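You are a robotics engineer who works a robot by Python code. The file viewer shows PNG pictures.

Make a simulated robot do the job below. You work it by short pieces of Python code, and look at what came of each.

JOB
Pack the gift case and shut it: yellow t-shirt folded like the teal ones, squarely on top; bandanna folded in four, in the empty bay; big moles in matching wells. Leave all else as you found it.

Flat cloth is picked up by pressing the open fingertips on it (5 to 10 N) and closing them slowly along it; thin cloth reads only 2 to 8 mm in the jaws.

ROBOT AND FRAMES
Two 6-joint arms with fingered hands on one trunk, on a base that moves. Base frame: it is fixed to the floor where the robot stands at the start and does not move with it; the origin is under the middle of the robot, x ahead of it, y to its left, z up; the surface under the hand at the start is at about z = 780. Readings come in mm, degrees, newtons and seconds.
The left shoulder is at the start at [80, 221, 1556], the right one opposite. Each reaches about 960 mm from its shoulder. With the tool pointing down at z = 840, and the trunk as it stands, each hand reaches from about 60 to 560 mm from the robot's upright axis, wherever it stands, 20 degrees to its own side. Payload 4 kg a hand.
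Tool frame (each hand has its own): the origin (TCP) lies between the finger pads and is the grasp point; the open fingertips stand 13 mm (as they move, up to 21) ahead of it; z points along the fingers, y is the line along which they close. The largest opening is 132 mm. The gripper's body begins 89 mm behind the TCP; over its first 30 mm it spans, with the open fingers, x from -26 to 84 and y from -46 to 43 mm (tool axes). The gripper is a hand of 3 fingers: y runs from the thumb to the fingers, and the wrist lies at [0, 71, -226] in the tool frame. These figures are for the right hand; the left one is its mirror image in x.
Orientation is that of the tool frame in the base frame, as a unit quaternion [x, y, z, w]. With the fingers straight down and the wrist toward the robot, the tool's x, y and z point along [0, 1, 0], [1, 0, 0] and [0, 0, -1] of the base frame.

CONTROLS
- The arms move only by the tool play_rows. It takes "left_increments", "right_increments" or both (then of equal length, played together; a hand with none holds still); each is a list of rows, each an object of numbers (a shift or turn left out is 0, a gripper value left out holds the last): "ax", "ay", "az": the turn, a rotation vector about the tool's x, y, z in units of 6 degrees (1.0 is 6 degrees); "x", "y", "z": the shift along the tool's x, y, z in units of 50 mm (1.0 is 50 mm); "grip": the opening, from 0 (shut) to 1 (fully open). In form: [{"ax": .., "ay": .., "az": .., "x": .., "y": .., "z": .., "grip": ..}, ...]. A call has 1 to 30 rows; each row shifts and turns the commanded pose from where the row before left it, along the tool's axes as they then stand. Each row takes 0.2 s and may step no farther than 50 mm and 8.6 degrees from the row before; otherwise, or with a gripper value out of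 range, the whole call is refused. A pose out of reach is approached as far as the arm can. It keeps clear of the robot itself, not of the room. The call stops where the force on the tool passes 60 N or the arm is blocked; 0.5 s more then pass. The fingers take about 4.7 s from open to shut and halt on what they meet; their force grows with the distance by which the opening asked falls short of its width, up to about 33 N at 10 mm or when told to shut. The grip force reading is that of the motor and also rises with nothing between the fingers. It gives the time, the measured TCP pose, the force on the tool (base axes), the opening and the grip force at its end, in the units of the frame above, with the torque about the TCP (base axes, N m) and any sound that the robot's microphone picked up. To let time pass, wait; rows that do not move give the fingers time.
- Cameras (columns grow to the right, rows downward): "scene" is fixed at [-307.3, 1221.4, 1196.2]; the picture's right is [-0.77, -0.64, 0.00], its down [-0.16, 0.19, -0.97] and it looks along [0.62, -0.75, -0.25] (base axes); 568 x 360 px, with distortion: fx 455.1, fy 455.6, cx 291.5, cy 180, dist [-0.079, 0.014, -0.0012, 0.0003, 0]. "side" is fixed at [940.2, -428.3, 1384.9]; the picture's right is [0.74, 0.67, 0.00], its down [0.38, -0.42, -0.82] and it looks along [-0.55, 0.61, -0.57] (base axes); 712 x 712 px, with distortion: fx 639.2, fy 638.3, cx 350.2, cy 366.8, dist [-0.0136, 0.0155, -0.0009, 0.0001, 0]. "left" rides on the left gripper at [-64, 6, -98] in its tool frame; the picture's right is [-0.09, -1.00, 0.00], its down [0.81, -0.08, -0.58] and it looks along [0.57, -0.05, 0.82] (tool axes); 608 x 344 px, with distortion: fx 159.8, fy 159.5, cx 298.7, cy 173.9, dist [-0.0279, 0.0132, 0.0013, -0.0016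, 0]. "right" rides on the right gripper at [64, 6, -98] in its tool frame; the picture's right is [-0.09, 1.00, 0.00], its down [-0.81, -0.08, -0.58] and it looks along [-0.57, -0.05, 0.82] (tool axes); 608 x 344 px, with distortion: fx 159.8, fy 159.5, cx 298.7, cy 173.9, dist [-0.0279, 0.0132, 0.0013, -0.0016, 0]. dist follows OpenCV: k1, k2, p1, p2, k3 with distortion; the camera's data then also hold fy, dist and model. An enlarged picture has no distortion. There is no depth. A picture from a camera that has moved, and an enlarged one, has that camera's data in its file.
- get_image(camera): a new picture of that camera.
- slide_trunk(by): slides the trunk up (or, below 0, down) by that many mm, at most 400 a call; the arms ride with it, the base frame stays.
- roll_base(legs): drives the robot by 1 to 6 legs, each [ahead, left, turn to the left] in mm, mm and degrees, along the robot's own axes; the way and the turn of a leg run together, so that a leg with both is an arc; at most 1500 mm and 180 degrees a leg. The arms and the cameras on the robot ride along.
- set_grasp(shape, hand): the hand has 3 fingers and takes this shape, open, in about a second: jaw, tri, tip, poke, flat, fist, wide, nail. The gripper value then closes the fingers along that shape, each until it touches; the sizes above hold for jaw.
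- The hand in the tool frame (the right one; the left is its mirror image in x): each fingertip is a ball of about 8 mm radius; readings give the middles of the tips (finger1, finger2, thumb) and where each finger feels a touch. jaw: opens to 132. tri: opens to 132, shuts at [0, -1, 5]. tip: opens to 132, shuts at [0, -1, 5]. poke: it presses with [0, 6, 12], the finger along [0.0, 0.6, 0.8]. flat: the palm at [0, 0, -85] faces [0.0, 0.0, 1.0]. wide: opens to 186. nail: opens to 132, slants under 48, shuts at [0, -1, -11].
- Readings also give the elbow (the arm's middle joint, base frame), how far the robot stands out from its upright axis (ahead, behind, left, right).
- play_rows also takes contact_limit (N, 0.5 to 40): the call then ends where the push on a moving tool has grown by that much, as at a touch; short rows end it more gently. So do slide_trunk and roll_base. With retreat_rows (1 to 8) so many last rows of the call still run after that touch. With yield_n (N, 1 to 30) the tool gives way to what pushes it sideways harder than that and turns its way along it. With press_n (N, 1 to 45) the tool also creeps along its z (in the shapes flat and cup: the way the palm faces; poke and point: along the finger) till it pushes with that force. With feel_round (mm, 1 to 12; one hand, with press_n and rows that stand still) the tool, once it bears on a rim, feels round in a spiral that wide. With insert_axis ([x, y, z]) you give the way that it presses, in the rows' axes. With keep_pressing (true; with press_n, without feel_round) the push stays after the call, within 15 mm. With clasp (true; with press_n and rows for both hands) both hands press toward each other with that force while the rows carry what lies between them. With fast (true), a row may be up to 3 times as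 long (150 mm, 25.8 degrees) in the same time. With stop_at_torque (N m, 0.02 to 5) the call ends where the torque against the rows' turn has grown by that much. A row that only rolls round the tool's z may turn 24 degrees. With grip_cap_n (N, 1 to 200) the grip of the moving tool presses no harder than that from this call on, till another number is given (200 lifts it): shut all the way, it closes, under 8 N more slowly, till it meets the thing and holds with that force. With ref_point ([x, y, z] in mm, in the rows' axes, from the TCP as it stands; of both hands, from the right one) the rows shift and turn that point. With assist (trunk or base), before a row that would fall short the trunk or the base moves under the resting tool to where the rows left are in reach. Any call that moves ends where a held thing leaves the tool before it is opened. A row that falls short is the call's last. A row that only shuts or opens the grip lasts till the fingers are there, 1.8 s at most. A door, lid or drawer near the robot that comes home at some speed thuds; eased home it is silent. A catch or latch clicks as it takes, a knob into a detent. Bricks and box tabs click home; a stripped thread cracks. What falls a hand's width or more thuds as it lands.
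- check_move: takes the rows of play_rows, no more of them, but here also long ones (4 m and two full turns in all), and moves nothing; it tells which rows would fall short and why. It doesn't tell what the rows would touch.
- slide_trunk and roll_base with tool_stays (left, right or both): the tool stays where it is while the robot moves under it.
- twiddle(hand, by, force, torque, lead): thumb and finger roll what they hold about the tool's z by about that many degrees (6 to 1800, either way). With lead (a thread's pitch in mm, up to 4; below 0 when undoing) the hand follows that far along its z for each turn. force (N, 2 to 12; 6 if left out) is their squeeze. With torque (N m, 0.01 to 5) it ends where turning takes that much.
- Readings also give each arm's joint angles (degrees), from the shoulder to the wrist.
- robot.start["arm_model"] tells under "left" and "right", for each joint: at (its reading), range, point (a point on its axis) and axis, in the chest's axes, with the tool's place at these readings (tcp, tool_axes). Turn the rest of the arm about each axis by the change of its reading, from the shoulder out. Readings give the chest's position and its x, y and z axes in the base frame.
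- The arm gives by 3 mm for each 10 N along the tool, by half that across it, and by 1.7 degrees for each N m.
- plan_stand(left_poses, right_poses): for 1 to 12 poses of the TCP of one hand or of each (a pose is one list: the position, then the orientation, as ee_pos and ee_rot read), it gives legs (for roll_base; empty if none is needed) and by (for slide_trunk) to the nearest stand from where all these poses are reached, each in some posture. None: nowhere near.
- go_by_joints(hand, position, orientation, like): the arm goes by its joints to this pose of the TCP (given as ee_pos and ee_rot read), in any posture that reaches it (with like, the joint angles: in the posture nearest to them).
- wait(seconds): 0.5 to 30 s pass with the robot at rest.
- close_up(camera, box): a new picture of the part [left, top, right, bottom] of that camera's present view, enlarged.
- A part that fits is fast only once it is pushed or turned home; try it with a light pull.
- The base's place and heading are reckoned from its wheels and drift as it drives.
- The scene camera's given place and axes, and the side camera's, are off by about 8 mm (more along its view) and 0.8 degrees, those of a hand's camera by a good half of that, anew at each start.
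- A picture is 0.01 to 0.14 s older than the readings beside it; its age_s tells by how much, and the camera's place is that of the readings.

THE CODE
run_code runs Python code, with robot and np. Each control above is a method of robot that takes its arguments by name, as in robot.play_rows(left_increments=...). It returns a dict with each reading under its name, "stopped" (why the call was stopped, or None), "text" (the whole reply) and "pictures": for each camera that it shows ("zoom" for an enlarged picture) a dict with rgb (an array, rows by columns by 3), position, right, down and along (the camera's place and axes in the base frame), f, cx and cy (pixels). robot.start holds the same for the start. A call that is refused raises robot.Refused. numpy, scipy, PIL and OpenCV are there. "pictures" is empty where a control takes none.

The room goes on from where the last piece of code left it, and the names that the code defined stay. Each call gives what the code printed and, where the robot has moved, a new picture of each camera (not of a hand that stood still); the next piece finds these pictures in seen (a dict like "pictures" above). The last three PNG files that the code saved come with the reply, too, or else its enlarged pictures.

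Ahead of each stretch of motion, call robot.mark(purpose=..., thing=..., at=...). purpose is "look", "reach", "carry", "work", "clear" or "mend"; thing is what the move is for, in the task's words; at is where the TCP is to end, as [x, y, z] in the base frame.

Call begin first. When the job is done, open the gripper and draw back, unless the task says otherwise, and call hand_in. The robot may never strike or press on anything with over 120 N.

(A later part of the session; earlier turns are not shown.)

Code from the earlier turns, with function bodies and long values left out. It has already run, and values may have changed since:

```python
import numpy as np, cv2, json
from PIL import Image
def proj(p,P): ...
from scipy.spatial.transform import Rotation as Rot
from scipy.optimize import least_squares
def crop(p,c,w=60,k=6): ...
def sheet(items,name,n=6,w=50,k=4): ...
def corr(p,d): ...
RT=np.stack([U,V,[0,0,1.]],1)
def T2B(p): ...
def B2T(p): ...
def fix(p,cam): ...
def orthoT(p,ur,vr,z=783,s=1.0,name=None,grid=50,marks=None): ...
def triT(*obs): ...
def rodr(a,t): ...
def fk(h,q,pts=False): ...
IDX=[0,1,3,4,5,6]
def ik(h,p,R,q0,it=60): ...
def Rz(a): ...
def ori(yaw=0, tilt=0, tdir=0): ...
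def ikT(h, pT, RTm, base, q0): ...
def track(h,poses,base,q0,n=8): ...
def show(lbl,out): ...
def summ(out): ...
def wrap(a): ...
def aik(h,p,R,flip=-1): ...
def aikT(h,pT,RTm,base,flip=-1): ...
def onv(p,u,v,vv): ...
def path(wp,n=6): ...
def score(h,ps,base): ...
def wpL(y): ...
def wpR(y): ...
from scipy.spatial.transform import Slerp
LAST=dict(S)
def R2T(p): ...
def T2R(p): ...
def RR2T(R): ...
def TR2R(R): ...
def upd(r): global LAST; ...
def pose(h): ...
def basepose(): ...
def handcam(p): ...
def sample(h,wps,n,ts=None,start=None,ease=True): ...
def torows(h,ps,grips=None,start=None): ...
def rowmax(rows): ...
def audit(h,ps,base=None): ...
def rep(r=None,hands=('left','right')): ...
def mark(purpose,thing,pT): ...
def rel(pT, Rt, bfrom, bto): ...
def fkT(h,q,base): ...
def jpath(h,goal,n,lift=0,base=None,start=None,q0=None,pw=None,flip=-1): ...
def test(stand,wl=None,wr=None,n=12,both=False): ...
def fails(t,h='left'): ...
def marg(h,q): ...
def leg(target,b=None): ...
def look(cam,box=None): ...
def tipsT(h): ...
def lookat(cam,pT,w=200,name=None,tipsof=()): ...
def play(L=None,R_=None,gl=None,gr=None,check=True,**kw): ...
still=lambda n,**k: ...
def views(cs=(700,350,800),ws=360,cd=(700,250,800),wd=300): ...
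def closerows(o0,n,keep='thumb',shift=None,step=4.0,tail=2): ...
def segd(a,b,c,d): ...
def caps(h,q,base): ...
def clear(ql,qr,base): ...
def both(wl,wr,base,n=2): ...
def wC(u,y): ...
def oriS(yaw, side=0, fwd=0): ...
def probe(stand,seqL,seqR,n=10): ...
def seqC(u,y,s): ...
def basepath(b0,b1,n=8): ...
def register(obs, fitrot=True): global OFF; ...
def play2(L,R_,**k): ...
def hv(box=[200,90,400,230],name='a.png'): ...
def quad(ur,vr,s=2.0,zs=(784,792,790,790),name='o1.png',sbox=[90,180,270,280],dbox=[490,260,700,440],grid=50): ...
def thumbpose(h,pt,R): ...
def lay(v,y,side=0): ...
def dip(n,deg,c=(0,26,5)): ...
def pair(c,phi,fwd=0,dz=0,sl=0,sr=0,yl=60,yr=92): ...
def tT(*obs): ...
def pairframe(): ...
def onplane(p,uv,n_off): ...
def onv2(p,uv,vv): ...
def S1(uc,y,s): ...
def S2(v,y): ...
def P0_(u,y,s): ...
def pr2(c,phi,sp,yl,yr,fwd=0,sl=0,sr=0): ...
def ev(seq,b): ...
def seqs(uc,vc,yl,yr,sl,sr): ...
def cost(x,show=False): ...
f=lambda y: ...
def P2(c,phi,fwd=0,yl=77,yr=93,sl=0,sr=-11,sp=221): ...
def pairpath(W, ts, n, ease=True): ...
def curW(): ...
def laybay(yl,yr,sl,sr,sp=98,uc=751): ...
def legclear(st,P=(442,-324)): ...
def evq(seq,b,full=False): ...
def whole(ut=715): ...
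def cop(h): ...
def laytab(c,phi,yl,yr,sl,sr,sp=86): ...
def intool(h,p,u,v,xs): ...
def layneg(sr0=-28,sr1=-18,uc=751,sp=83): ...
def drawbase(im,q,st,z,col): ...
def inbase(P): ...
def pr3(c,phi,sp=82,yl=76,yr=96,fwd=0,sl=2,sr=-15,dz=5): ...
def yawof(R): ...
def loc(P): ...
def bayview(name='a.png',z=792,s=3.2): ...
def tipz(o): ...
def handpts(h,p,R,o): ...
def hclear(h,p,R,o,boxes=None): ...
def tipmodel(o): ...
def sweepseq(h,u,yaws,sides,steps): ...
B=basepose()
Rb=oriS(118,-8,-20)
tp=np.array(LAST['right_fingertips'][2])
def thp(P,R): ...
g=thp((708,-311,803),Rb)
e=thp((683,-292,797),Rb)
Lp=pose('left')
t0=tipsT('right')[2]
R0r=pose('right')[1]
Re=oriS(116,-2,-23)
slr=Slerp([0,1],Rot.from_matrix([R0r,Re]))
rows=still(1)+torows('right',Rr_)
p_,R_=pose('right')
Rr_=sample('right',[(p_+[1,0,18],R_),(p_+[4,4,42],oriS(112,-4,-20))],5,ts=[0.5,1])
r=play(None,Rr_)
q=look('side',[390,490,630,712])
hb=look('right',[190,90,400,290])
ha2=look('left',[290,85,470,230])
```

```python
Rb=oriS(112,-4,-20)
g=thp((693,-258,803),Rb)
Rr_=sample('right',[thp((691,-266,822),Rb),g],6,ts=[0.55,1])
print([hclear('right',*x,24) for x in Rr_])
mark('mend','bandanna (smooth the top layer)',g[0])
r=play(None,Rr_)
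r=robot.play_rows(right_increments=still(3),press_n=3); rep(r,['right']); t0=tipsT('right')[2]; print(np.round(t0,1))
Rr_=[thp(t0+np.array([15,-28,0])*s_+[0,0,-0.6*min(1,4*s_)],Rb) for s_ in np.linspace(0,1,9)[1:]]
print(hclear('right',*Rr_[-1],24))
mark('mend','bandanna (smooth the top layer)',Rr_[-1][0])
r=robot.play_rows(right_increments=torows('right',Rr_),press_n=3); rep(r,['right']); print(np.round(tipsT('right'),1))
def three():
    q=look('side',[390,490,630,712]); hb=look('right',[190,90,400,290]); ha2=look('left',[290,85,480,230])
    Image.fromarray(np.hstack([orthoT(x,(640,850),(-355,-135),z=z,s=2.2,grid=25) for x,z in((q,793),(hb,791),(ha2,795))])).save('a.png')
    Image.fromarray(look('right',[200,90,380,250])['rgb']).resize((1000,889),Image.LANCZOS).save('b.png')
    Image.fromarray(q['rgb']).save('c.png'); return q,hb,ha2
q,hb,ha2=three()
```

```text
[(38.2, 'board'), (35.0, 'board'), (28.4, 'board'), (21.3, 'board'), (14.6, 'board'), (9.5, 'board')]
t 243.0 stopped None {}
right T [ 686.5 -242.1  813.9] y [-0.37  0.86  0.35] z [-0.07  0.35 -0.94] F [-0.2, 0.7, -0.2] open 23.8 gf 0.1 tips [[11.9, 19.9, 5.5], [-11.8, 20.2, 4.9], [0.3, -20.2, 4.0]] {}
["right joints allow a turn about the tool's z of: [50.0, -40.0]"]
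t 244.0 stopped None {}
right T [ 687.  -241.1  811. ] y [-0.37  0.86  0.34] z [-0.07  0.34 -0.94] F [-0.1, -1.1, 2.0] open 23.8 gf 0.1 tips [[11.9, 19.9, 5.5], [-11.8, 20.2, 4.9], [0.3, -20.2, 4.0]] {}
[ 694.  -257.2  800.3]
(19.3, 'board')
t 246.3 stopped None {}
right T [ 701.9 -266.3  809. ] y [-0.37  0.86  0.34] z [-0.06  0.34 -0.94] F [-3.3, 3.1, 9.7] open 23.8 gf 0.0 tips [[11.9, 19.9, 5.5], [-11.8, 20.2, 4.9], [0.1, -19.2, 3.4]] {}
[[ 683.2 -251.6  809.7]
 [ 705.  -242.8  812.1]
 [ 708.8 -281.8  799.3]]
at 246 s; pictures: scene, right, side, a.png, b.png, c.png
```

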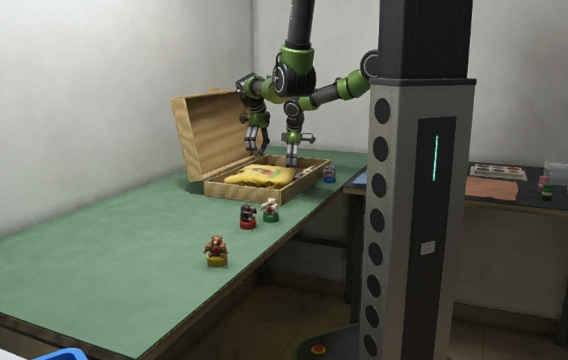

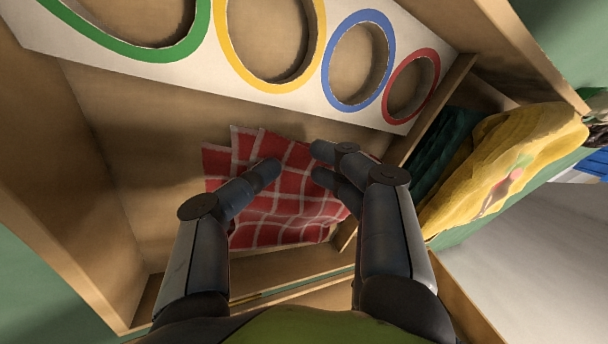

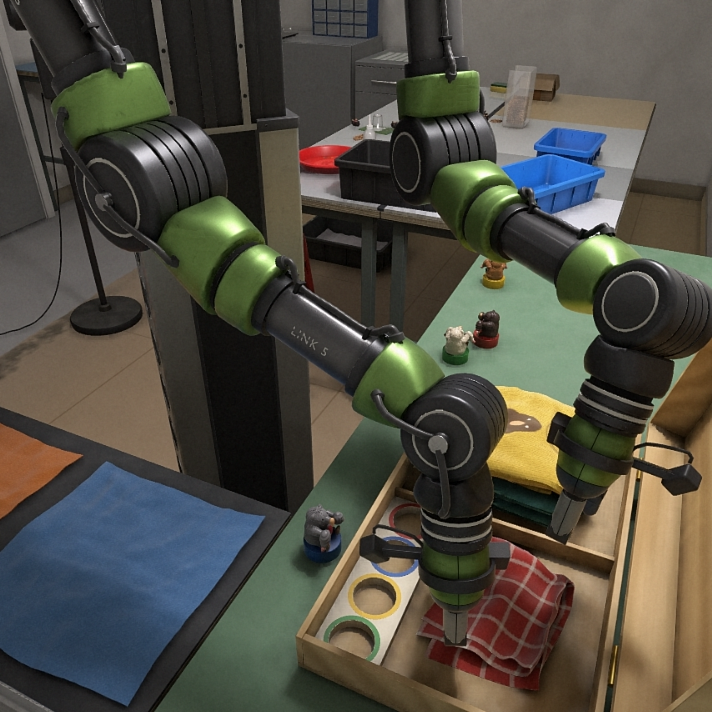

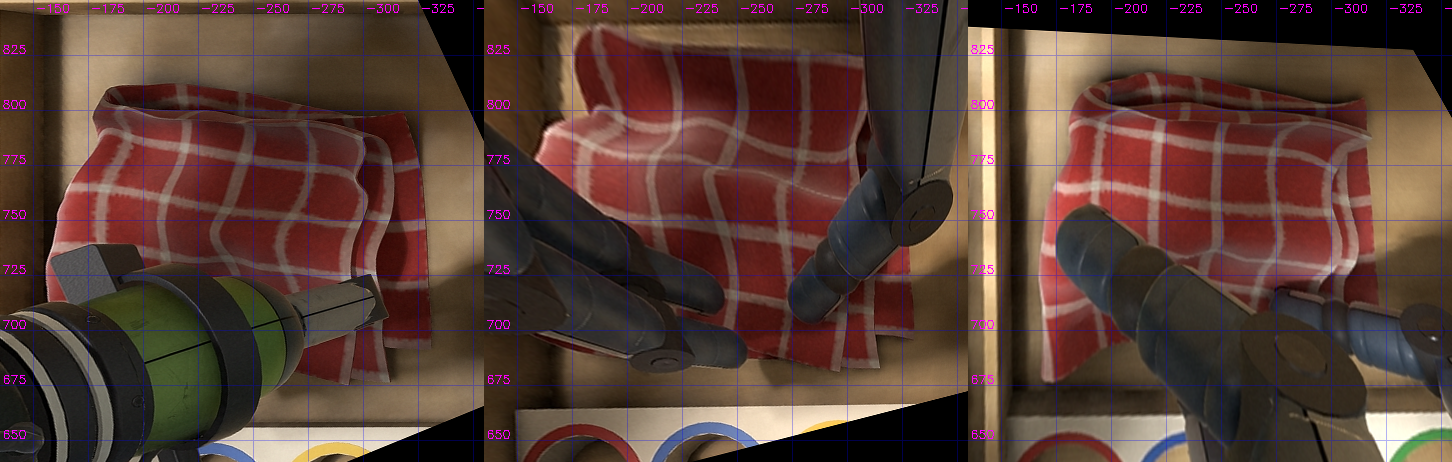

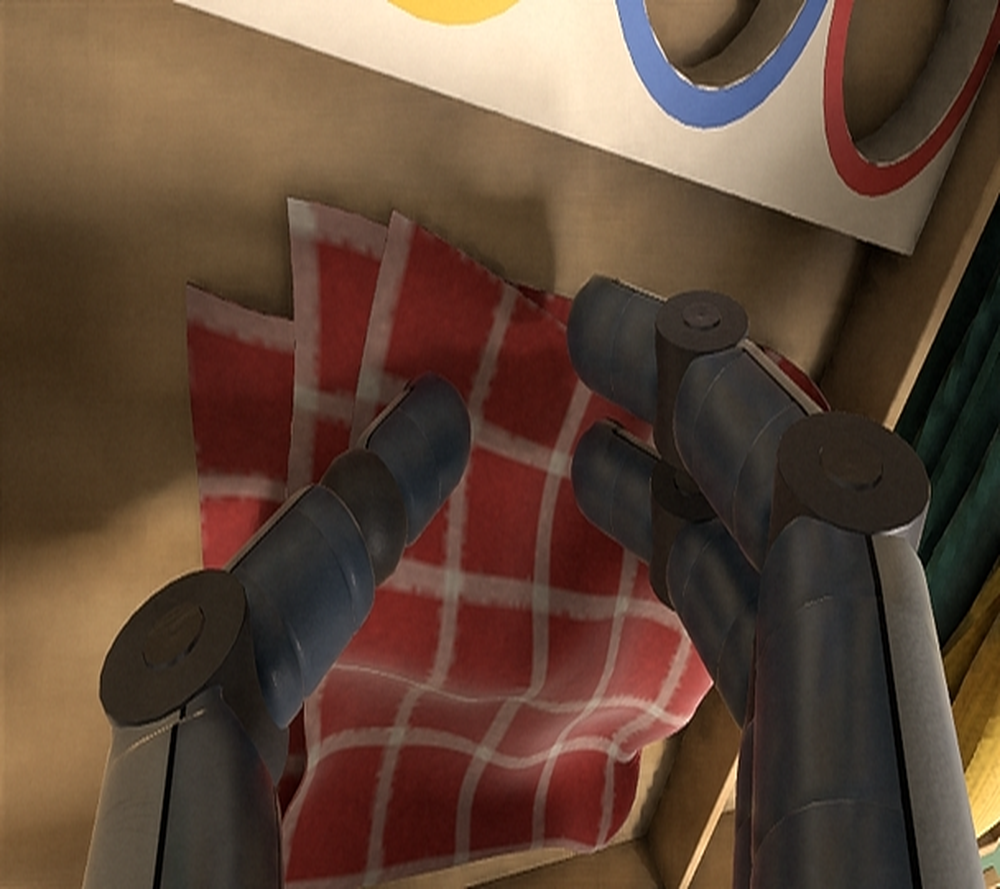

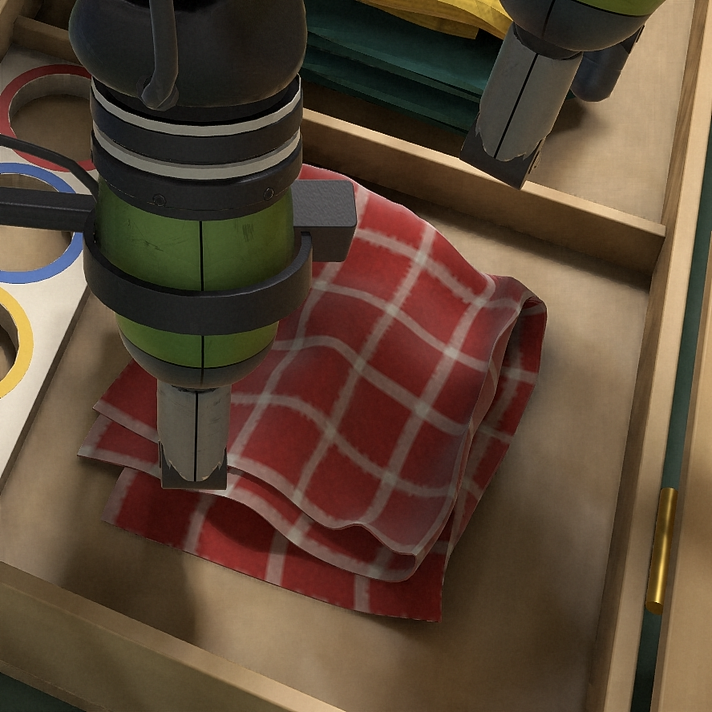

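```python
ha2=look('left',[290,85,480,192]); Image.fromarray(ha2['rgb']).resize((1216,688),Image.LANCZOS).save('a.png')
q=look('side',[470,520,600,700]); Image.fromarray(q['rgb']).save('b.png'); print(q['rgb'].shape,ha2['rgb'].shape)
hb=look('right',[215,160,375,250]); Image.fromarray(hb['rgb']).resize((1216,688),Image.LANCZOS).save('c.png'); print(hb['rgb'].shape)
```

```text
(712, 712, 3) (346, 608, 3)
(346, 608, 3)
at 246 s; pictures: a.png, b.png, c.png
```

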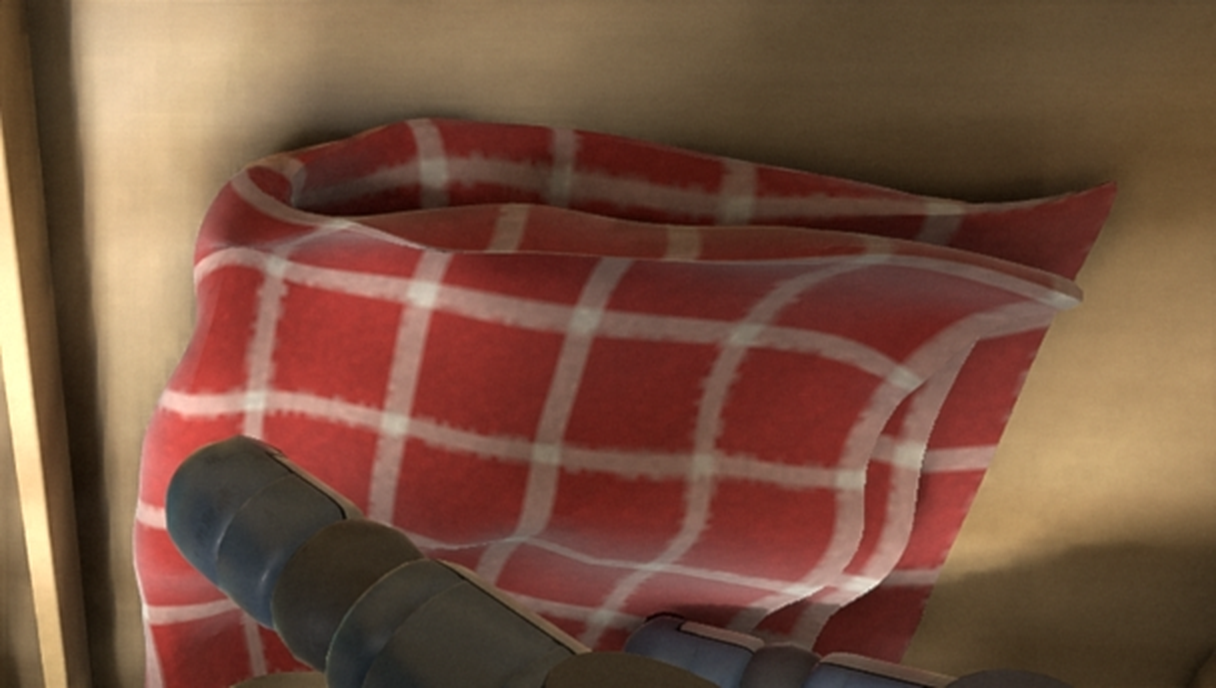

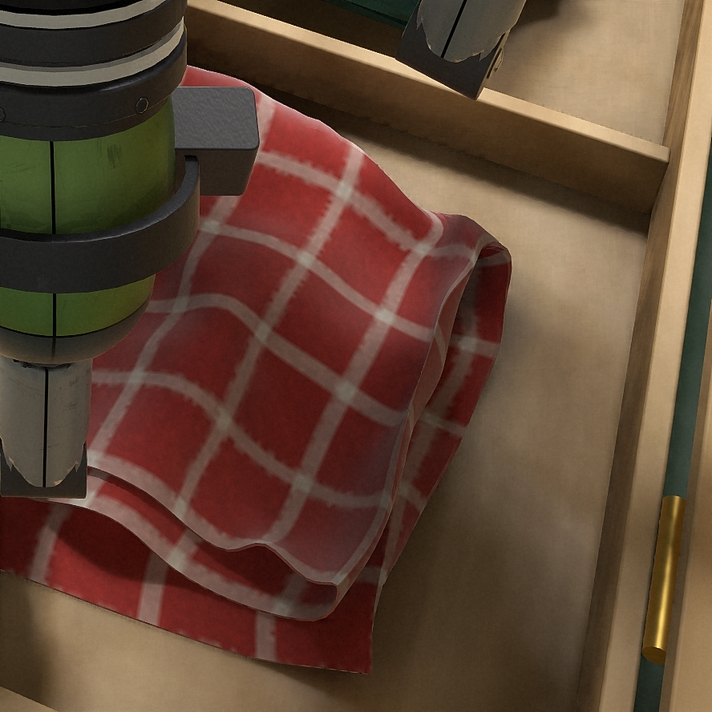

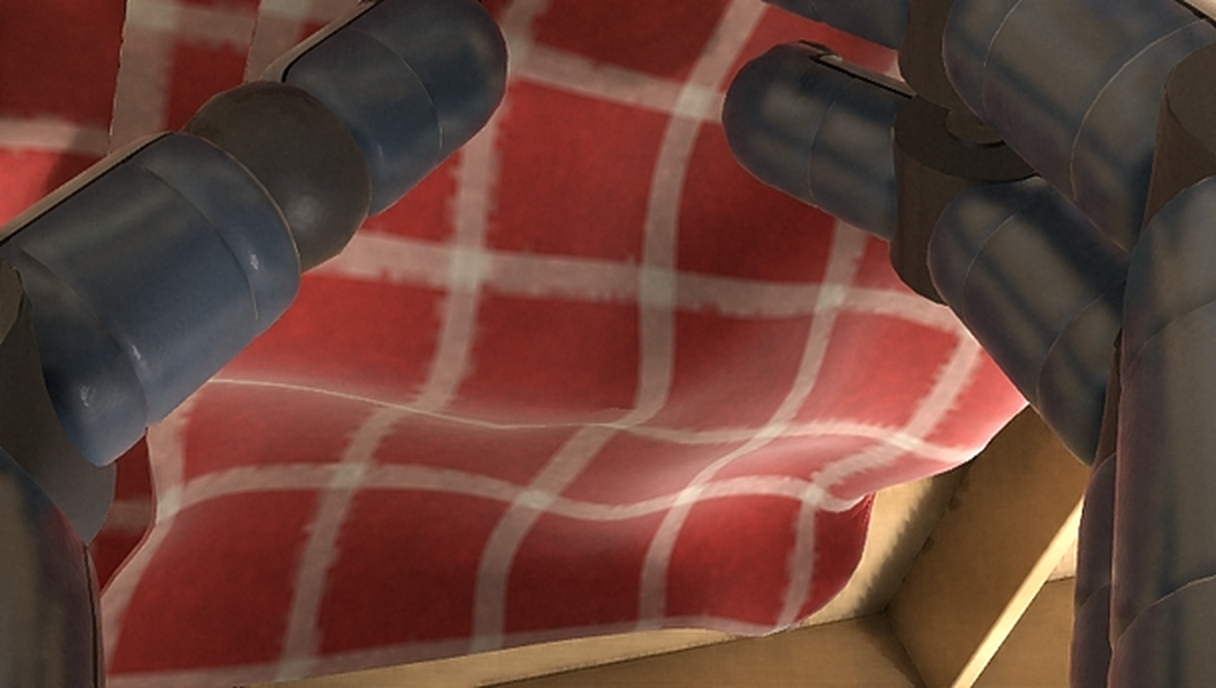

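```python
print('1st',tT((q,391,505),(ha2,440,124),(hb,148,335)))
print('2nd',tT((q,411,417),(ha2,306,129),(hb,245,321)))
print('3rd',tT((q,438,339),(ha2,217,126),(hb,326,314)))
print('4th',tT((q,474,255),(hb,393,315)))
print('corner',tT((q,337,590),(ha2,541,149)))
print('crest',tT((q,357,150),(ha2,82,201)),tT((q,436,218),(ha2,98,136)))
print('mid',tT((q,264,328),(ha2,273,228)),tT((q,208,228),(hb,418,148)), tT((q,182,298),(hb,327,143)))
```

```text
1st ([797.6, -284.0, 806.3], np.float64(9.9))
2nd ([797.6, -253.4, 804.0], np.float64(18.5))
3rd ([799.6, -226.9, 804.8], np.float64(19.0))
4th ([801.0, -208.4, 812.7], np.float64(8.5))
corner ([790.1, -310.6, 806.4], np.float64(9.2))
crest ([766.4, -174.8, 800.4], np.float64(4.9)) ([790.3, -180.6, 792.0], np.float64(1.6))
mid ([757.5, -244.9, 802.2], np.float64(9.1)) ([734.8, -225.0, 806.8], np.float64(9.0)) ([733.7, -250.3, 806.3], np.float64(13.0))
at 246 s; pictures: none, as the robot has not moved
```

```python
MO={'red':(589,275),'green':(556,203),'yellow':(544,497),'blue':(545,-250)}
ims=[];MP={}
for cam in ('side','scene'):
    row=[]
    for k,(u,v) in MO.items():
        q=lookat(cam,(u,v,812),100 if cam=='side' else 160); MP[cam,k]=q; im=q['rgb'].copy()
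        for z in (780.6,799.6):
            uv=np.array([proj(q,T2B((u+22.5*np.cos(a),v+22.5*np.sin(a),z)))[0] for a in np.linspace(0,2*np.pi,40)])
            for x in uv[::2]: cv2.circle(im,(int(round(x[0])),int(round(x[1]))),1,(255,0,255),-1)
        for z in (810,820,830,840):
            x=proj(q,T2B((u,v,z)))[0]; cv2.circle(im,(int(round(x[0])),int(round(x[1]))),2,(0,255,255),-1)
        if cam=='scene': im=im[:,104:464]
        row.append(cv2.resize(im,(400,400),interpolation=cv2.INTER_AREA if cam=='side' else cv2.INTER_CUBIC))
    ims.append(np.hstack(row))
Image.fromarray(np.vstack(ims)).save('a.png')
```

```text
at 246 s; pictures: a.png
```

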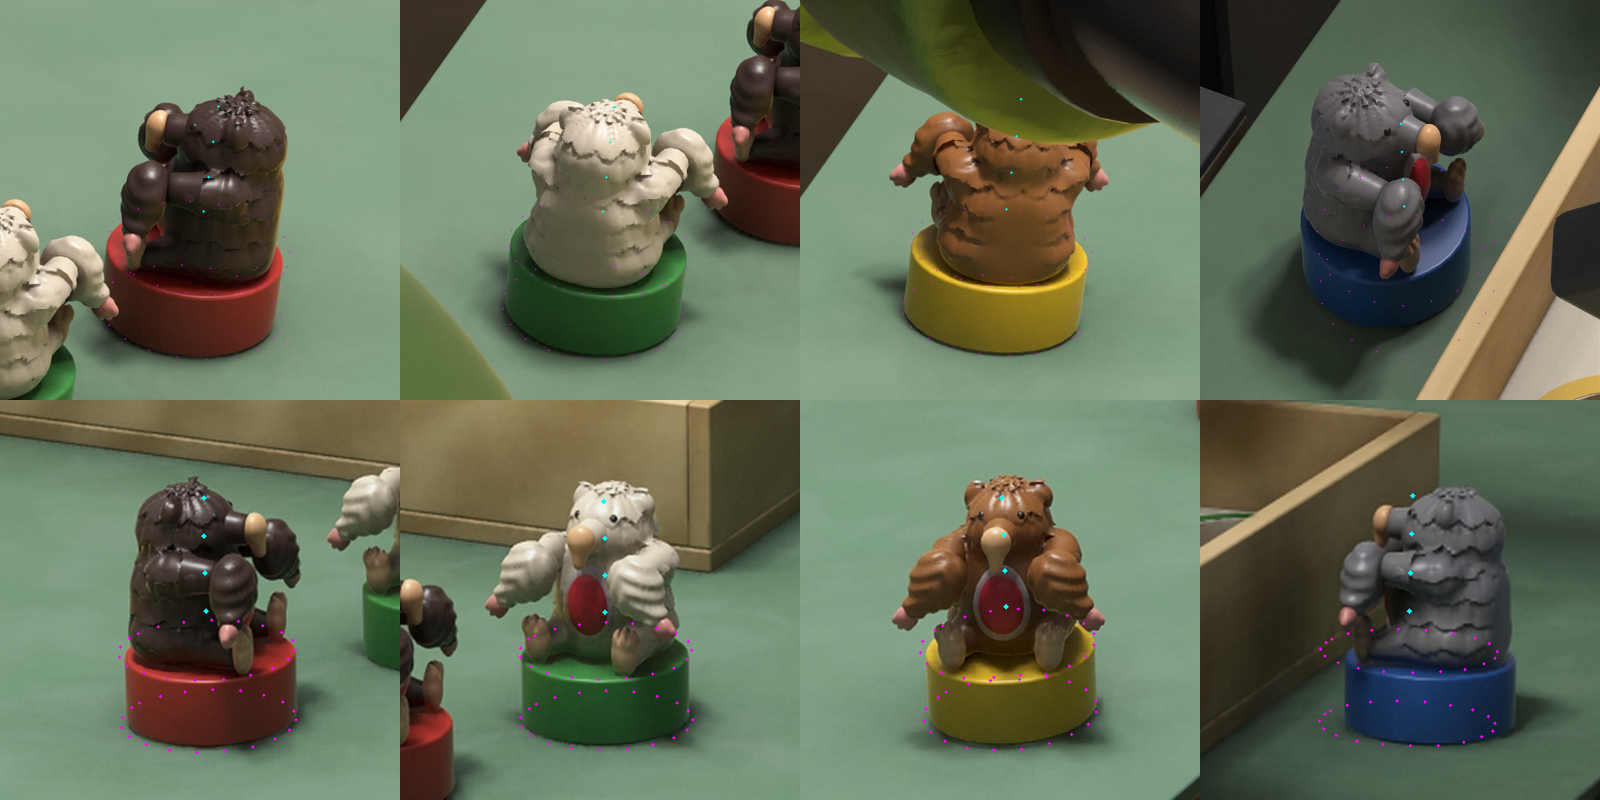

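```python
def sp_(k,x,y): return (MP['side',k],x*712/400,y*712/400)
def sc_(k,x,y): q=MP['scene',k]; return (q,104+x*360/400,y*q['rgb'].shape[0]/400)
print('red snout',tT(sp_('red',156,124),sc_('red',256,130)),'top',tT(sp_('red',236,103),sc_('red',184,88)),'paw',tT(sp_('red',132,242),None) if 0 else '')
print('green snout',tT(sp_('green',228,101),sc_('green',182,138)),'top',tT(sp_('green',200,110),sc_('green',212,88)),'pawR',tT(sp_('green',319,198),sc_('green',93,204)),'pawL',tT(sp_('green',123,151),sc_('green',266,229)))
print('yellow pawR',tT(sp_('yellow',301,180),sc_('yellow',102,220)),'pawL',tT(sp_('yellow',99,177),sc_('yellow',294,218)))
print('blue snout',tT(sp_('blue',229,136),sc_('blue',182,116)),'top',tT(sp_('blue',152,90),sc_('blue',256,92)))
# base circles by colour mask fit
from scipy.optimize import minimize
def fitbase(k,q,c0):
    im=q['rgb'].astype(float); hsv=cv2.cvtColor(q['rgb'],cv2.COLOR_RGB2HSV).astype(float); H,S=hsv[...,0]*2,hsv[...,1]
    m={'red':((H<15)|(H>345))&(S>130),'green':(H>100)&(H<160)&(S>130),'yellow':(H>40)&(H<62)&(S>150),'blue':(H>200)&(H<240)&(S>130)}[k]
    n_,lab,st,_=cv2.connectedComponentsWithStats(m.astype(np.uint8)); x0=proj(q,T2B((c0[0],c0[1],790)))[0]
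    i=min([i for i in range(1,n_) if st[i,4]>800],key=lambda i:np.hypot(st[i,0]+st[i,2]/2-x0[0],st[i,1]+st[i,3]/2-x0[1]))
    hull=cv2.convexHull(np.argwhere(lab==i)[:,::-1].astype(np.int32))[:,0,:].astype(float)
    dirs=np.array([[np.cos(a),np.sin(a)] for a in np.radians(np.arange(-10,191,10))]); sup=(hull@dirs.T).max(0)+0.5
    an=np.linspace(0,2*np.pi,90)
    def f(x):
        P=np.array([(x[0]+x[2]*np.cos(a),x[1]+x[2]*np.sin(a),z) for z in(781.2,797.5) for a in an])@RT.T
        return (proj(q,P)@dirs.T).max(0)-sup
    s_=least_squares(f,[c0[0],c0[1],21.5]); return np.round(s_.x,1),round(float(np.abs(s_.fun).max()),1)
for k in MO: print(k,fitbase(k,MP['side',k],MO[k]),fitbase(k,MP['scene',k],MO[k]))
```

```text
red snout ([574.9, 273.2, 832.8], np.float64(0.8)) top ([593.7, 275.6, 842.0], np.float64(3.5)) paw 
green snout ([555.7, 217.2, 834.1], np.float64(0.9)) top ([554.9, 198.2, 841.9], np.float64(7.6)) pawR ([581.5, 216.7, 812.9], np.float64(0.9)) pawL ([531.0, 217.7, 813.1], np.float64(5.3))
yellow pawR ([562.0, 518.6, 812.1], np.float64(3.0)) pawL ([515.9, 499.2, 812.5], np.float64(2.0))
blue snout ([551.3, -246.4, 834.9], np.float64(3.3)) top ([531.4, -247.2, 842.8], np.float64(8.1))
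red (array([589.2, 274.1,  20.6]), 15.3) (array([589.5, 273.1,  21. ]), 4.2)
green (array([556.4, 200.6,  19.5]), 5.1) (array([555.9, 203.7,  19. ]), 3.7)
yellow (array([544.2, 495.9,  21.4]), 5.0) (array([544.1, 496. ,  20.9]), 2.7)
blue (array([ 536.7, -246.4,   21. ]), 14.4) (array([ 539.6, -250.1,   20.9]), 1.8)
at 246 s; pictures: none, as the robot has not moved
```

```python
B=basepose()
MC={'red':(589,274.3,185),'green':(556,203,89),'yellow':(544,496,113),'blue':(537.3,-247,2)}
WL={'red':(622,-179),'blue':(622,-235.6),'yellow':(622.7,-292.8),'green':(623,-349.5)}
def headof(k): u,v,f=MC[k]; return np.array([u-5*np.cos(np.radians(f)),v-5*np.sin(np.radians(f))])
def show(h,P,yaws):
    out=[]
    for y in yaws:
        q=aikT(h,P,oriS(y),B); out.append((y,None if q is None else (int(marg(h,q)),np.round(q[IDX]).astype(int).tolist())))
    return out
print('now',LAST['left_joint angles'],LAST['right_joint angles'])
for k in('red','green','yellow'):
    f=MC[k][2]; print(k,'pick',show('left',(*headof(k),842),[f-90,f,f+90]))
    print('   place',show('left',(*WL[k],850),[-20,0,30,60,90]))
print('blue pick R',show('right',(*headof('blue'),842),[92,182])); print('place R',show('right',(*WL['blue'],850),[20,45,92,135,165]))
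```

```text
now [0.5, 6.7, 0.0, 84.0, 25.5, -80.3, 119.2] [-33.6, 22.5, 0.0, 49.2, -18.4, -59.4, -109.8]
red pick [(95, (-1, [106, -17, 99, 21, -117, 33])), (185, (-8, [116, -31, 108, 41, -67, 97])), (275, (-9, [79, -33, 109, -39, -58, -108]))]
   place [(-20, (-1, [-16, 0, 85, 25, -116, 41])), (0, (7, [-14, -3, 88, 33, -108, 58])), (30, (15, [-11, -8, 93, 40, -91, 80])), (60, (10, [-12, -14, 98, 39, -71, 104])), (90, (6, [-17, -18, 101, 27, -51, 136]))]
green pick [(-1, (-6, [72, -31, 108, -22, -111, -34])), (89, (-5, [105, -30, 107, 17, -114, 26])), (179, (-21, [128, -42, 112, 42, -75, 78]))]
   place [(-20, (12, [-26, 27, 46, 29, -102, 46])), (0, (20, [-25, 23, 54, 36, -95, 63])), (30, (35, [-24, 16, 65, 41, -80, 87])), (60, (33, [-26, 10, 73, 36, -61, 114])), (90, (19, [-30, 6, 77, 18, -46, 152]))]
yellow pick [(23, (-5, [113, 9, 72, -31, -107, -52])), (113, (-18, [126, 12, 68, 19, -115, 30])), (203, (-23, [131, -3, 86, 39, -70, 103]))]
   place [(-20, (6, [-24, 16, 63, 28, -109, 46])), (0, (14, [-22, 13, 68, 36, -100, 63])), (30, (30, [-21, 7, 76, 40, -84, 86])), (60, (25, [-22, 1, 83, 37, -65, 112])), (90, (21, [-27, -2, 87, 20, -48, 149]))]
blue pick R [(92, (18, [-49, -6, 89, -40, -89, -81])), (182, (2, [-36, -16, 99, 7, -43, 170]))]
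place R [(20, (-1, [-42, 20, 58, -13, -116, -20])), (45, (4, [-45, 17, 63, -26, -110, -42])), (92, (26, [-49, 8, 74, -40, -88, -80])), (135, (24, [-47, 0, 84, -35, -62, -118])), (165, (14, [-42, -3, 88, -15, -47, -157]))]
at 246 s; pictures: none, as the robot has not moved
```

```python
def mg(h,P,y,st,R=None):
    q=aikT(h,P,oriS(y) if R is None else R,st)
    if q is None: return -99,None
    q=q.copy()
    rel_=y-np.degrees(np.arctan2(P[1]-shoulder(h,st)[1],P[0]-shoulder(h,st)[0]))
    if rel_>120:
        if h=='left' and q[6]<-60: q[6]+=360
        if h=='right' and q[6]>90: q[6]-=360
    return marg(h,q),q
def shoulder(h,st): return np.array([st[0],st[1],0])+Rz(st[2])@np.array([80,221 if h=='left' else -221,0])
def bestopt(k,h,st):
    f=MC[k][2]; best=(-99,)
    for py in (f-90,f+90,f-270):
        if py<-40 or py>260: continue
        m1=min(mg(h,(*headof(k),z),py,st)[0] for z in (840,910))
        if m1<=best[0]: continue
        for wy in ((0,12,168,180) if k=='green' else (0,15,30,150,165,180)):
            m2=min(mg(h,(*WL[k],z),wy,st)[0] for z in (847,900))
            if min(m1,m2)>best[0]: best=(int(min(m1,m2)),h[0],py,wy)
    return best
out=[]
for u in (120,170,220,270):
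  for v in (-20,40,100,160):
    for hd in (15,0,-10,-20,-30):
      for ch in (1400,1460,1520):
        st=(u,v,hd,ch)
        if legclear(st)<35: continue
        o=[max(bestopt(k,h,st) for h in('left','right')) for k in('red','green','yellow')]
        out.append((min(x[0] for x in o),st,o))
out.sort(key=lambda o:-o[0])
for o in out[:12]: print(o)
print()
for o in [o for o in out if o[1][3]==1520][:8]: print(o)
```

```text
(0, (120, 160, 15, 1520), [(0, 'r', 95, 150), (3, 'r', 179, 12), (6, 'r', 203, 30)])
(-3, (220, 160, 0, 1520), [(-3, 'r', 95, 150), (0, 'r', 179, 12), (-1, 'r', 203, 30)])
(-4, (170, 160, 15, 1520), [(-4, 'r', 95, 30), (2, 'r', 179, 12), (5, 'r', 203, 30)])
(-4, (220, 40, -30, 1520), [(1, 'l', 95, 30), (-4, 'r', 179, 12), (3, 'l', 203, 30)])
(-5, (120, 160, 0, 1460), [(-2, 'r', 95, 150), (-5, 'r', 179, 12), (-3, 'r', 203, 30)])
(-6, (120, -20, -20, 1460), [(-2, 'l', 95, 15), (-6, 'r', 179, 168), (11, 'l', 203, 30)])
(-6, (170, -20, -20, 1520), [(2, 'l', 95, 30), (-6, 'r', 179, 12), (5, 'l', 203, 30)])
(-6, (170, 160, -10, 1460), [(-3, 'r', 95, 150), (-6, 'r', 179, 12), (-4, 'r', 203, 30)])
(-7, (120, -20, -10, 1400), [(-5, 'l', 95, 30), (-7, 'r', 179, 168), (8, 'l', 203, 30)])
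(-7, (170, -20, -20, 1460), [(-5, 'l', 95, 15), (-7, 'r', 179, 168), (16, 'l', 203, 30)])
(-7, (220, -20, -30, 1520), [(-4, 'l', 95, 0), (-7, 'r', 179, 12), (0, 'l', 203, 30)])
(-7, (220, 160, -20, 1460), [(-1, 'l', 95, 15), (-7, 'r', 179, 12), (-4, 'r', 203, 30)])

(0, (120, 160, 15, 1520), [(0, 'r', 95, 150), (3, 'r', 179, 12), (6, 'r', 203, 30)])
(-3, (220, 160, 0, 1520), [(-3, 'r', 95, 150), (0, 'r', 179, 12), (-1, 'r', 203, 30)])
(-4, (170, 160, 15, 1520), [(-4, 'r', 95, 30), (2, 'r', 179, 12), (5, 'r', 203, 30)])
(-4, (220, 40, -30, 1520), [(1, 'l', 95, 30), (-4, 'r', 179, 12), (3, 'l', 203, 30)])
(-6, (170, -20, -20, 1520), [(2, 'l', 95, 30), (-6, 'r', 179, 12), (5, 'l', 203, 30)])
(-7, (220, -20, -30, 1520), [(-4, 'l', 95, 0), (-7, 'r', 179, 12), (0, 'l', 203, 30)])
(-7, (270, 40, -30, 1520), [(-3, 'l', 95, 0), (-7, 'r', -1, 12), (-6, 'l', 203, 0)])
(-7, (270, 160, 0, 1520), [(-7, 'r', 95, 30), (0, 'r', 179, 12), (4, 'r', 203, 30)])
at 246 s; pictures: none, as the robot has not moved
```

```python
def bestopt(k,h,st):
    f=MC[k][2]; best=(-99,)
    for off in (-90,0,90):
        py=f+off
        if py<-40 or py>260: continue
        m1=min(mg(h,(*headof(k),z),py,st)[0] for z in (840,900))
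        if m1<=best[0]: continue
        for face in (40,65,90,-90,-65):
            wy=(face+off+60)%360-60
            m2=min(mg(h,(*WL[k],z),wy,st)[0] for z in (847,895))
            if min(m1,m2)>best[0]: best=(int(min(m1,m2)),h[0],py,wy,face)
    return best
out=[]
for u in (130,180,230,280):
  for v in (-20,40,100):
    for hd in (0,-10,-20,-30):
      for ch in (1400,1460,1520):
        st=(u,v,hd,ch)
        if legclear(st)<35: continue
        o=[max(bestopt(k,h,st) for h in('left','right')) for k in('red','green','yellow')]
        out.append((min(x[0] for x in o),st,o))
out.sort(key=lambda o:-o[0])
for o in out[:12]: print(o)
print()
for o in [o for o in out if o[1][3]==1520][:8]: print(o)
```

```text
(6, (130, -20, -20, 1400), [(6, 'l', 185, 90, 90), (31, 'r', 179, 130, 40), (7, 'l', 203, 25, -65)])
(6, (130, -20, -20, 1460), [(6, 'l', 185, 90, 90), (15, 'r', 179, 130, 40), (12, 'l', 203, 25, -65)])
(6, (180, 100, 0, 1400), [(6, 'r', 185, 90, 90), (12, 'r', 179, 130, 40), (8, 'r', 203, 130, 40)])
(6, (230, 100, 0, 1400), [(6, 'r', 185, 90, 90), (8, 'r', 179, 130, 40), (10, 'r', 203, 130, 40)])
(5, (130, 40, -20, 1400), [(6, 'r', 185, 90, 90), (28, 'r', 179, 130, 40), (5, 'l', 203, 25, -65)])
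(5, (180, 40, -30, 1400), [(5, 'r', 185, 90, 90), (27, 'r', 179, 130, 40), (9, 'l', 203, 25, -65)])
(5, (230, 40, -20, 1460), [(8, 'r', 185, 90, 90), (20, 'r', 179, 130, 40), (5, 'l', 203, 25, -65)])
(5, (280, 100, -10, 1400), [(5, 'r', 185, 90, 90), (8, 'r', 179, 130, 40), (8, 'r', 203, 130, 40)])
(4, (130, -20, -30, 1520), [(4, 'l', 185, 90, 90), (4, 'l', 89, 90, 90), (10, 'l', 203, 25, -65)])
(3, (130, -20, -10, 1400), [(3, 'l', 185, 90, 90), (28, 'r', 179, 130, 40), (9, 'l', 203, 25, -65)])
(3, (130, -20, -10, 1520), [(7, 'l', 185, 90, 90), (3, 'r', 179, 155, 65), (5, 'l', 113, 90, 90)])
(3, (130, -20, -30, 1400), [(4, 'l', 185, 90, 90), (22, 'r', 179, 130, 40), (3, 'l', 203, 25, -65)])

(4, (130, -20, -30, 1520), [(4, 'l', 185, 90, 90), (4, 'l', 89, 90, 90), (10, 'l', 203, 25, -65)])
(3, (130, -20, -10, 1520), [(7, 'l', 185, 90, 90), (3, 'r', 179, 155, 65), (5, 'l', 113, 90, 90)])
(3, (280, 40, -20, 1520), [(17, 'r', 185, 270, -90), (13, 'r', 179, 130, 40), (3, 'l', 203, 25, -65)])
(2, (130, -20, -20, 1520), [(6, 'l', 185, 90, 90), (2, 'l', 89, 90, 90), (2, 'l', 113, 90, 90)])
(2, (180, -20, 0, 1520), [(3, 'l', 185, 90, 90), (14, 'r', 179, 130, 40), (2, 'l', 113, 90, 90)])
(1, (180, -20, -10, 1520), [(3, 'l', 95, 0, 90), (19, 'r', 179, 130, 40), (1, 'l', 113, 90, 90)])
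(1, (230, 40, -30, 1520), [(1, 'l', 95, 0, 90), (24, 'r', 179, 130, 40), (1, 'l', 203, 25, -65)])
(0, (130, 40, -20, 1520), [(0, 'l', 185, 40, 40), (15, 'r', 179, 130, 40), (0, 'l', 113, 90, 90)])
at 246 s; pictures: none, as the robot has not moved
```

```python
def det(h,P,y,st,sd=0):
    m,q=mg(h,P,y,st,oriS(y,sd)); return (y,int(m),None if q is None else np.round(q[IDX]).astype(int).tolist())
for st in [(200,40,-15,1460),(200,40,-15,1540),(230,40,-20,1460)]:
    print(st)
    for k,ys in(('red',(95,185)),('green',(89,179)),('yellow',(113,203))):
        for h in('left','right'):
            print(' ',k,h,[det(h,(*headof(k),840),y,st) for y in ys],'|',[det(h,(*WL[k],847),y,st) for y in ((0,40,90) if h=='left' else (90,130,165))])
```

```text
(200, 40, -15, 1460)
  red left [(95, 8, [39, -16, 108, 39, -104, 77]), (185, -5, [26, -29, 117, 5, -48, 172])] | [(0, 5, [-34, 28, 56, 31, -110, 53]), (40, 24, [-32, 19, 69, 40, -91, 87]), (90, 33, [-35, 10, 82, 28, -62, 133])]
  red right [(95, -99, None), (185, 26, [-72, 30, 51, -36, -59, -115])] | [(90, 14, [-27, 4, 89, -40, -100, -83]), (130, 20, [-26, -3, 97, -36, -75, -116]), (165, 16, [-21, -7, 102, -16, -57, -155])]
  green left [(89, 0, [24, -24, 114, 40, -97, 82]), (179, -23, [3, -35, 120, -10, -46, 196])] | [(0, -99, None), (40, -99, None), (90, 12, [-46, 39, 37, 28, -43, 136])]
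  green right [(89, 4, [-69, 35, 43, -23, -111, -37]), (179, 35, [-71, 15, 75, -35, -69, -116])] | [(90, 28, [-3, 4, 89, -39, -85, -101]), (130, 22, [1, -2, 96, -24, -62, -140]), (165, -16, [7, -3, 98, 6, -55, -189])]
  yellow left [(113, 0, [75, -2, 94, 35, -115, 62]), (203, 7, [73, -17, 109, 25, -60, 139])] | [(0, -99, None), (40, 10, [-39, 39, 36, 42, -76, 84]), (90, 33, [-43, 26, 58, 26, -52, 137])]
  yellow right [(113, -99, None), (203, -99, None)] | [(90, 24, [-11, 3, 90, -40, -90, -95]), (130, 20, [-8, -4, 98, -29, -66, -132]), (165, -6, [-1, -6, 100, -1, -54, -178])]
(200, 40, -15, 1540)
  red left [(95, 10, [39, -14, 93, 38, -93, 68]), (185, -2, [26, -26, 102, 6, -36, 170])] | [(0, -4, [-34, 39, 21, 29, -89, 41]), (40, 23, [-32, 24, 48, 41, -78, 76]), (90, 36, [-35, 13, 65, 33, -50, 124])]
  red right [(95, -99, None), (185, -99, None)] | [(90, 25, [-27, 7, 73, -39, -89, -74]), (130, 22, [-26, -1, 82, -39, -64, -107]), (165, 18, [-21, -5, 86, -19, -44, -150])]
  green left [(89, 2, [24, -21, 99, 39, -87, 74]), (179, -27, [3, -31, 105, -13, -34, 200])] | [(0, -99, None), (40, -99, None), (90, -99, None)]
  green right [(89, -99, None), (179, 30, [-71, 19, 55, -40, -56, -105])] | [(90, 30, [-3, 7, 73, -41, -74, -92]), (130, 24, [1, 0, 80, -28, -49, -133]), (165, -19, [7, -1, 82, 7, -41, -191])]
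  yellow left [(113, 11, [75, 1, 78, 32, -104, 54]), (203, 9, [73, -14, 93, 29, -48, 132])] | [(0, -99, None), (40, -99, None), (90, 3, [-43, 35, 29, 38, -34, 122])]
  yellow right [(113, -99, None), (203, -99, None)] | [(90, 29, [-11, 5, 74, -41, -79, -86]), (130, 22, [-8, -2, 82, -33, -54, -124]), (165, -5, [-1, -4, 85, -1, -41, -178])]
(230, 40, -20, 1460)
  red left [(95, 2, [51, -21, 112, 37, -107, 70]), (185, -11, [39, -36, 120, 12, -46, 161])] | [(0, 3, [-32, 20, 68, 33, -112, 58]), (40, 24, [-30, 12, 79, 40, -91, 91]), (90, 27, [-34, 4, 90, 26, -62, 138])]
  red right [(95, -99, None), (185, 27, [-78, 29, 53, -36, -60, -115])] | [(90, 14, [-32, 3, 91, -40, -101, -83]), (130, 19, [-31, -4, 99, -36, -75, -115]), (165, 15, [-26, -9, 103, -16, -57, -155])]
  green left [(89, -6, [35, -31, 118, 39, -98, 76]), (179, -23, [9, -43, 123, -10, -41, 195])] | [(0, -99, None), (40, 0, [-40, 45, 25, 43, -68, 85]), (90, 27, [-44, 30, 52, 22, -47, 144])]
  green right [(89, 3, [-75, 34, 45, -23, -112, -37]), (179, 29, [-77, 14, 76, -36, -70, -115])] | [(90, 26, [-8, 3, 91, -39, -85, -102]), (130, 20, [-4, -3, 98, -24, -62, -141]), (165, -17, [3, -5, 99, 6, -55, -190])]
  yellow left [(113, -4, [88, -3, 96, 32, -120, 55]), (203, 5, [88, -18, 110, 30, -64, 129])] | [(0, 1, [-39, 44, 27, 34, -94, 54]), (40, 27, [-38, 30, 53, 41, -79, 91]), (90, 28, [-41, 20, 68, 22, -54, 144])]
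  yellow right [(113, -99, None), (203, -99, None)] | [(90, 24, [-16, 2, 92, -40, -90, -95]), (130, 19, [-13, -5, 99, -29, -66, -132]), (165, -6, [-6, -7, 102, -1, -54, -179])]
at 246 s; pictures: none, as the robot has not moved
```

```python
MS=[((-5,0,52),12),((12,0,52),5),((-4,0,33),17),((-4,0,42),15)]+[((x,s_*y,z),r_) for s_ in(1,-1) for x,y,z,r_ in((-2,15,45,6),(6,17,45,6),(13,19,43,7.5),(14,23,37,5),(14,25.5,32,3),(17,12,24,5))]
MSc=np.array([m[0] for m in MS],float);MSr=np.array([m[1] for m in MS],float)
def molepts(c,f,z0=787): return MSc@Rz(f).T+[c[0],c[1],z0]
def mm(a,b): return (np.linalg.norm(a[:,None]-b[None],axis=2)-MSr[:,None]-MSr[None]).min()
def wallc(P): return min((P[:,0]-MSr-590)[P[:,2]-MSr<831].min(),(P[:,1]-MSr+377)[P[:,2]-MSr<831].min())
def fingc(h,k,face,off,others,o=36):
    hd=np.array([*WL[k],0])+Rz(face)@[-5,0,787+58+5]; H=handpts(h,hd,oriS(face+off),o); best=99
    for P in others:
        for c_,r_ in H: best=min(best,(np.linalg.norm(P-c_,axis=1)-MSr-r_).min())
    return best
import itertools
out=[]
for fb,fr,(fy,oy),fg in itertools.product((0,20,40,60,72),(120,135,150,165,180),[(-45,90),(-20,90),(5,90),(40,0),(60,0),(85,0)],(20,35,50)):
    Pb,Pr,Py,Pg=[molepts(WL[k],f) for k,f in(('blue',fb),('red',fr),('yellow',fy),('green',fg))]
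    c1=min(mm(Pb,Pr),mm(Pb,Py),mm(Py,Pg)); c2=min(wallc(P) for P in(Pb,Pr,Py,Pg))
    if min(c1,c2+3)<5: continue
    c3=min(fingc('left','red',fr,-90,[Pb]),fingc('left','yellow',fy,oy,[Pb]),fingc('right','green',fg,90,[Py]))
    out.append((round(min(c1,c2+3,c3),1),fb,fr,fy,oy,fg,round(c1,1),round(c2,1),round(c3,1)))
out.sort(key=lambda o:-o[0])
for o in out[:14]: print(o)
print([ (f,round(wallc(molepts(WL['green'],f)),1)) for f in range(0,100,10)],[ (f,round(wallc(molepts(WL['red'],f)),1)) for f in range(90,200,15)])
```

```text
(np.float64(5.8), 0, 150, 85, 0, 50, np.float64(6.6), np.float64(3.4), np.float64(5.8))
(np.float64(4.9), 72, 165, 40, 0, 35, np.float64(5.2), np.float64(7.0), np.float64(4.9))
(np.float64(4.9), 72, 165, 40, 0, 50, np.float64(5.2), np.float64(7.0), np.float64(4.9))
(np.float64(4.9), 72, 165, 60, 0, 50, np.float64(6.7), np.float64(7.0), np.float64(4.9))
(np.float64(4.9), 72, 165, 85, 0, 50, np.float64(6.6), np.float64(5.5), np.float64(4.9))
(np.float64(4.8), 0, 150, 60, 0, 50, np.float64(6.7), np.float64(3.4), np.float64(4.8))
(np.float64(4.6), 20, 150, 40, 0, 35, np.float64(5.2), np.float64(3.4), np.float64(4.6))
(np.float64(4.6), 20, 150, 40, 0, 50, np.float64(5.9), np.float64(3.4), np.float64(4.6))
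(np.float64(4.6), 20, 150, 60, 0, 50, np.float64(5.9), np.float64(3.4), np.float64(4.6))
(np.float64(4.6), 20, 150, 85, 0, 50, np.float64(5.9), np.float64(3.4), np.float64(4.6))
(np.float64(4.2), 0, 150, 40, 0, 35, np.float64(5.2), np.float64(3.4), np.float64(4.2))
(np.float64(4.2), 0, 150, 40, 0, 50, np.float64(5.5), np.float64(3.4), np.float64(4.2))
(np.float64(4.2), 20, 150, 5, 90, 35, np.float64(5.2), np.float64(3.4), np.float64(4.2))
(np.float64(4.2), 20, 150, 5, 90, 50, np.float64(5.9), np.float64(3.4), np.float64(4.2))
[(0, np.float64(-1.0)), (10, np.float64(1.8)), (20, np.float64(5.3)), (30, np.float64(7.5)), (40, np.float64(7.9)), (50, np.float64(7.4)), (60, np.float64(7.0)), (70, np.float64(6.7)), (80, np.float64(6.6)), (90, np.float64(4.5))] [(90, np.float64(3.5)), (105, np.float64(0.7)), (120, np.float64(-0.1)), (135, np.float64(0.8)), (150, np.float64(3.4)), (165, np.float64(7.0)), (180, np.float64(10.0)), (195, np.float64(7.0))]
at 246 s; pictures: none, as the robot has not moved
```

```python
B=basepose(); st3=(200,40,-15,B[3])
p_,R_=pose('right'); hb_=headof('blue')
gR=(np.array([*hb_,868]),oriS(92))
Rr_=sample('right',[(p_+[0,2,22],R_),((660,-258,880),oriS(106,-2,-13)),((570,-249,892),oriS(95,0,-3)),gR],16,ts=[0.16,0.45,0.76,1])
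gL=rel(np.array([*headof('red'),905]),oriS(95),B,st3); print(np.round(gL[0]))
L=sample('left',[((770,-90,905),oriS(75,1,-8)),gL],16,ts=[0.45,1])
print(evq(list(zip(L,Rr_)),B,True)); print([hclear('right',*x,40)[0] for x in Rr_],[hclear('left',*x,40)[0] for x in L])
gr=[24]*3+list(np.linspace(27,46,8))+[46]*5
mark('reach','big mole (blue)',(*hb_,844))
r=play(L,Rr_,gl=46,gr=gr)
qb=lookat('side',(*hb_,835),150,'b.png',('right',)); qa=lookat('scene',(*hb_,835),200,'a.png',('right',)); hb=look('right',[230,80,370,200]);Image.fromarray(hb['rgb']).resize((1216,688),Image.LANCZOS).save('c.png')
```

```text
[735.  36. 905.]
[(29, 24, 42), (27, 26, 46), (26, 29, 53), (24, 33, 58), (22, 39, 63), (20, 38, 72), (18, 35, 85), (16, 33, 100), (14, 29, 119), (13, 26, 141), (11, 23, 159), (10, 21, 171), (9, 19, 178), (8, 18, 184), (8, 18, 187), (7, 17, 189)]
[20.4, 25.3, 31.8, 39.7, 49.5, 54.3, 59.3, 55.9, 48.4, 43.2, 43.7, 46.1, 45.9, 43.6, 41.4, 39.7] [34.5, 33.7, 34.4, 37.3, 40.5, 39.8, 36.6, 36.5, 37.0, 37.6, 38.1, 38.6, 39.0, 39.4, 39.8, 40.1]
t 250.3 stopped None {}
left T [734.   34.8 904.8] y [0.35 0.94 0.  ] z [ 0. -0. -1.] F [0.3, -0.2, 0.3] open 46.2 gf 0.1 tips [[-12.1, 30.9, 5.4], [12.3, 30.8, 4.9], [0.2, -32.1, 3.7]] {}
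right T [ 531.8 -248.6  865. ] y [-0.04  1.    0.  ] z [-0.  0. -1.] F [0.0, 0.6, 0.5] open 45.1 gf 0.1 tips [[12.1, 30.9, 5.0], [-11.8, 31.3, 4.9], [0.6, -32.2, 3.9]] {}
["left joints allow a turn about the tool's z of: [20.0, -40.0]", "right joints allow a turn about the tool's z of: [40.0, -80.0]"]
at 250 s; pictures: scene, right, left, side, b.png, a.png, c.png
```

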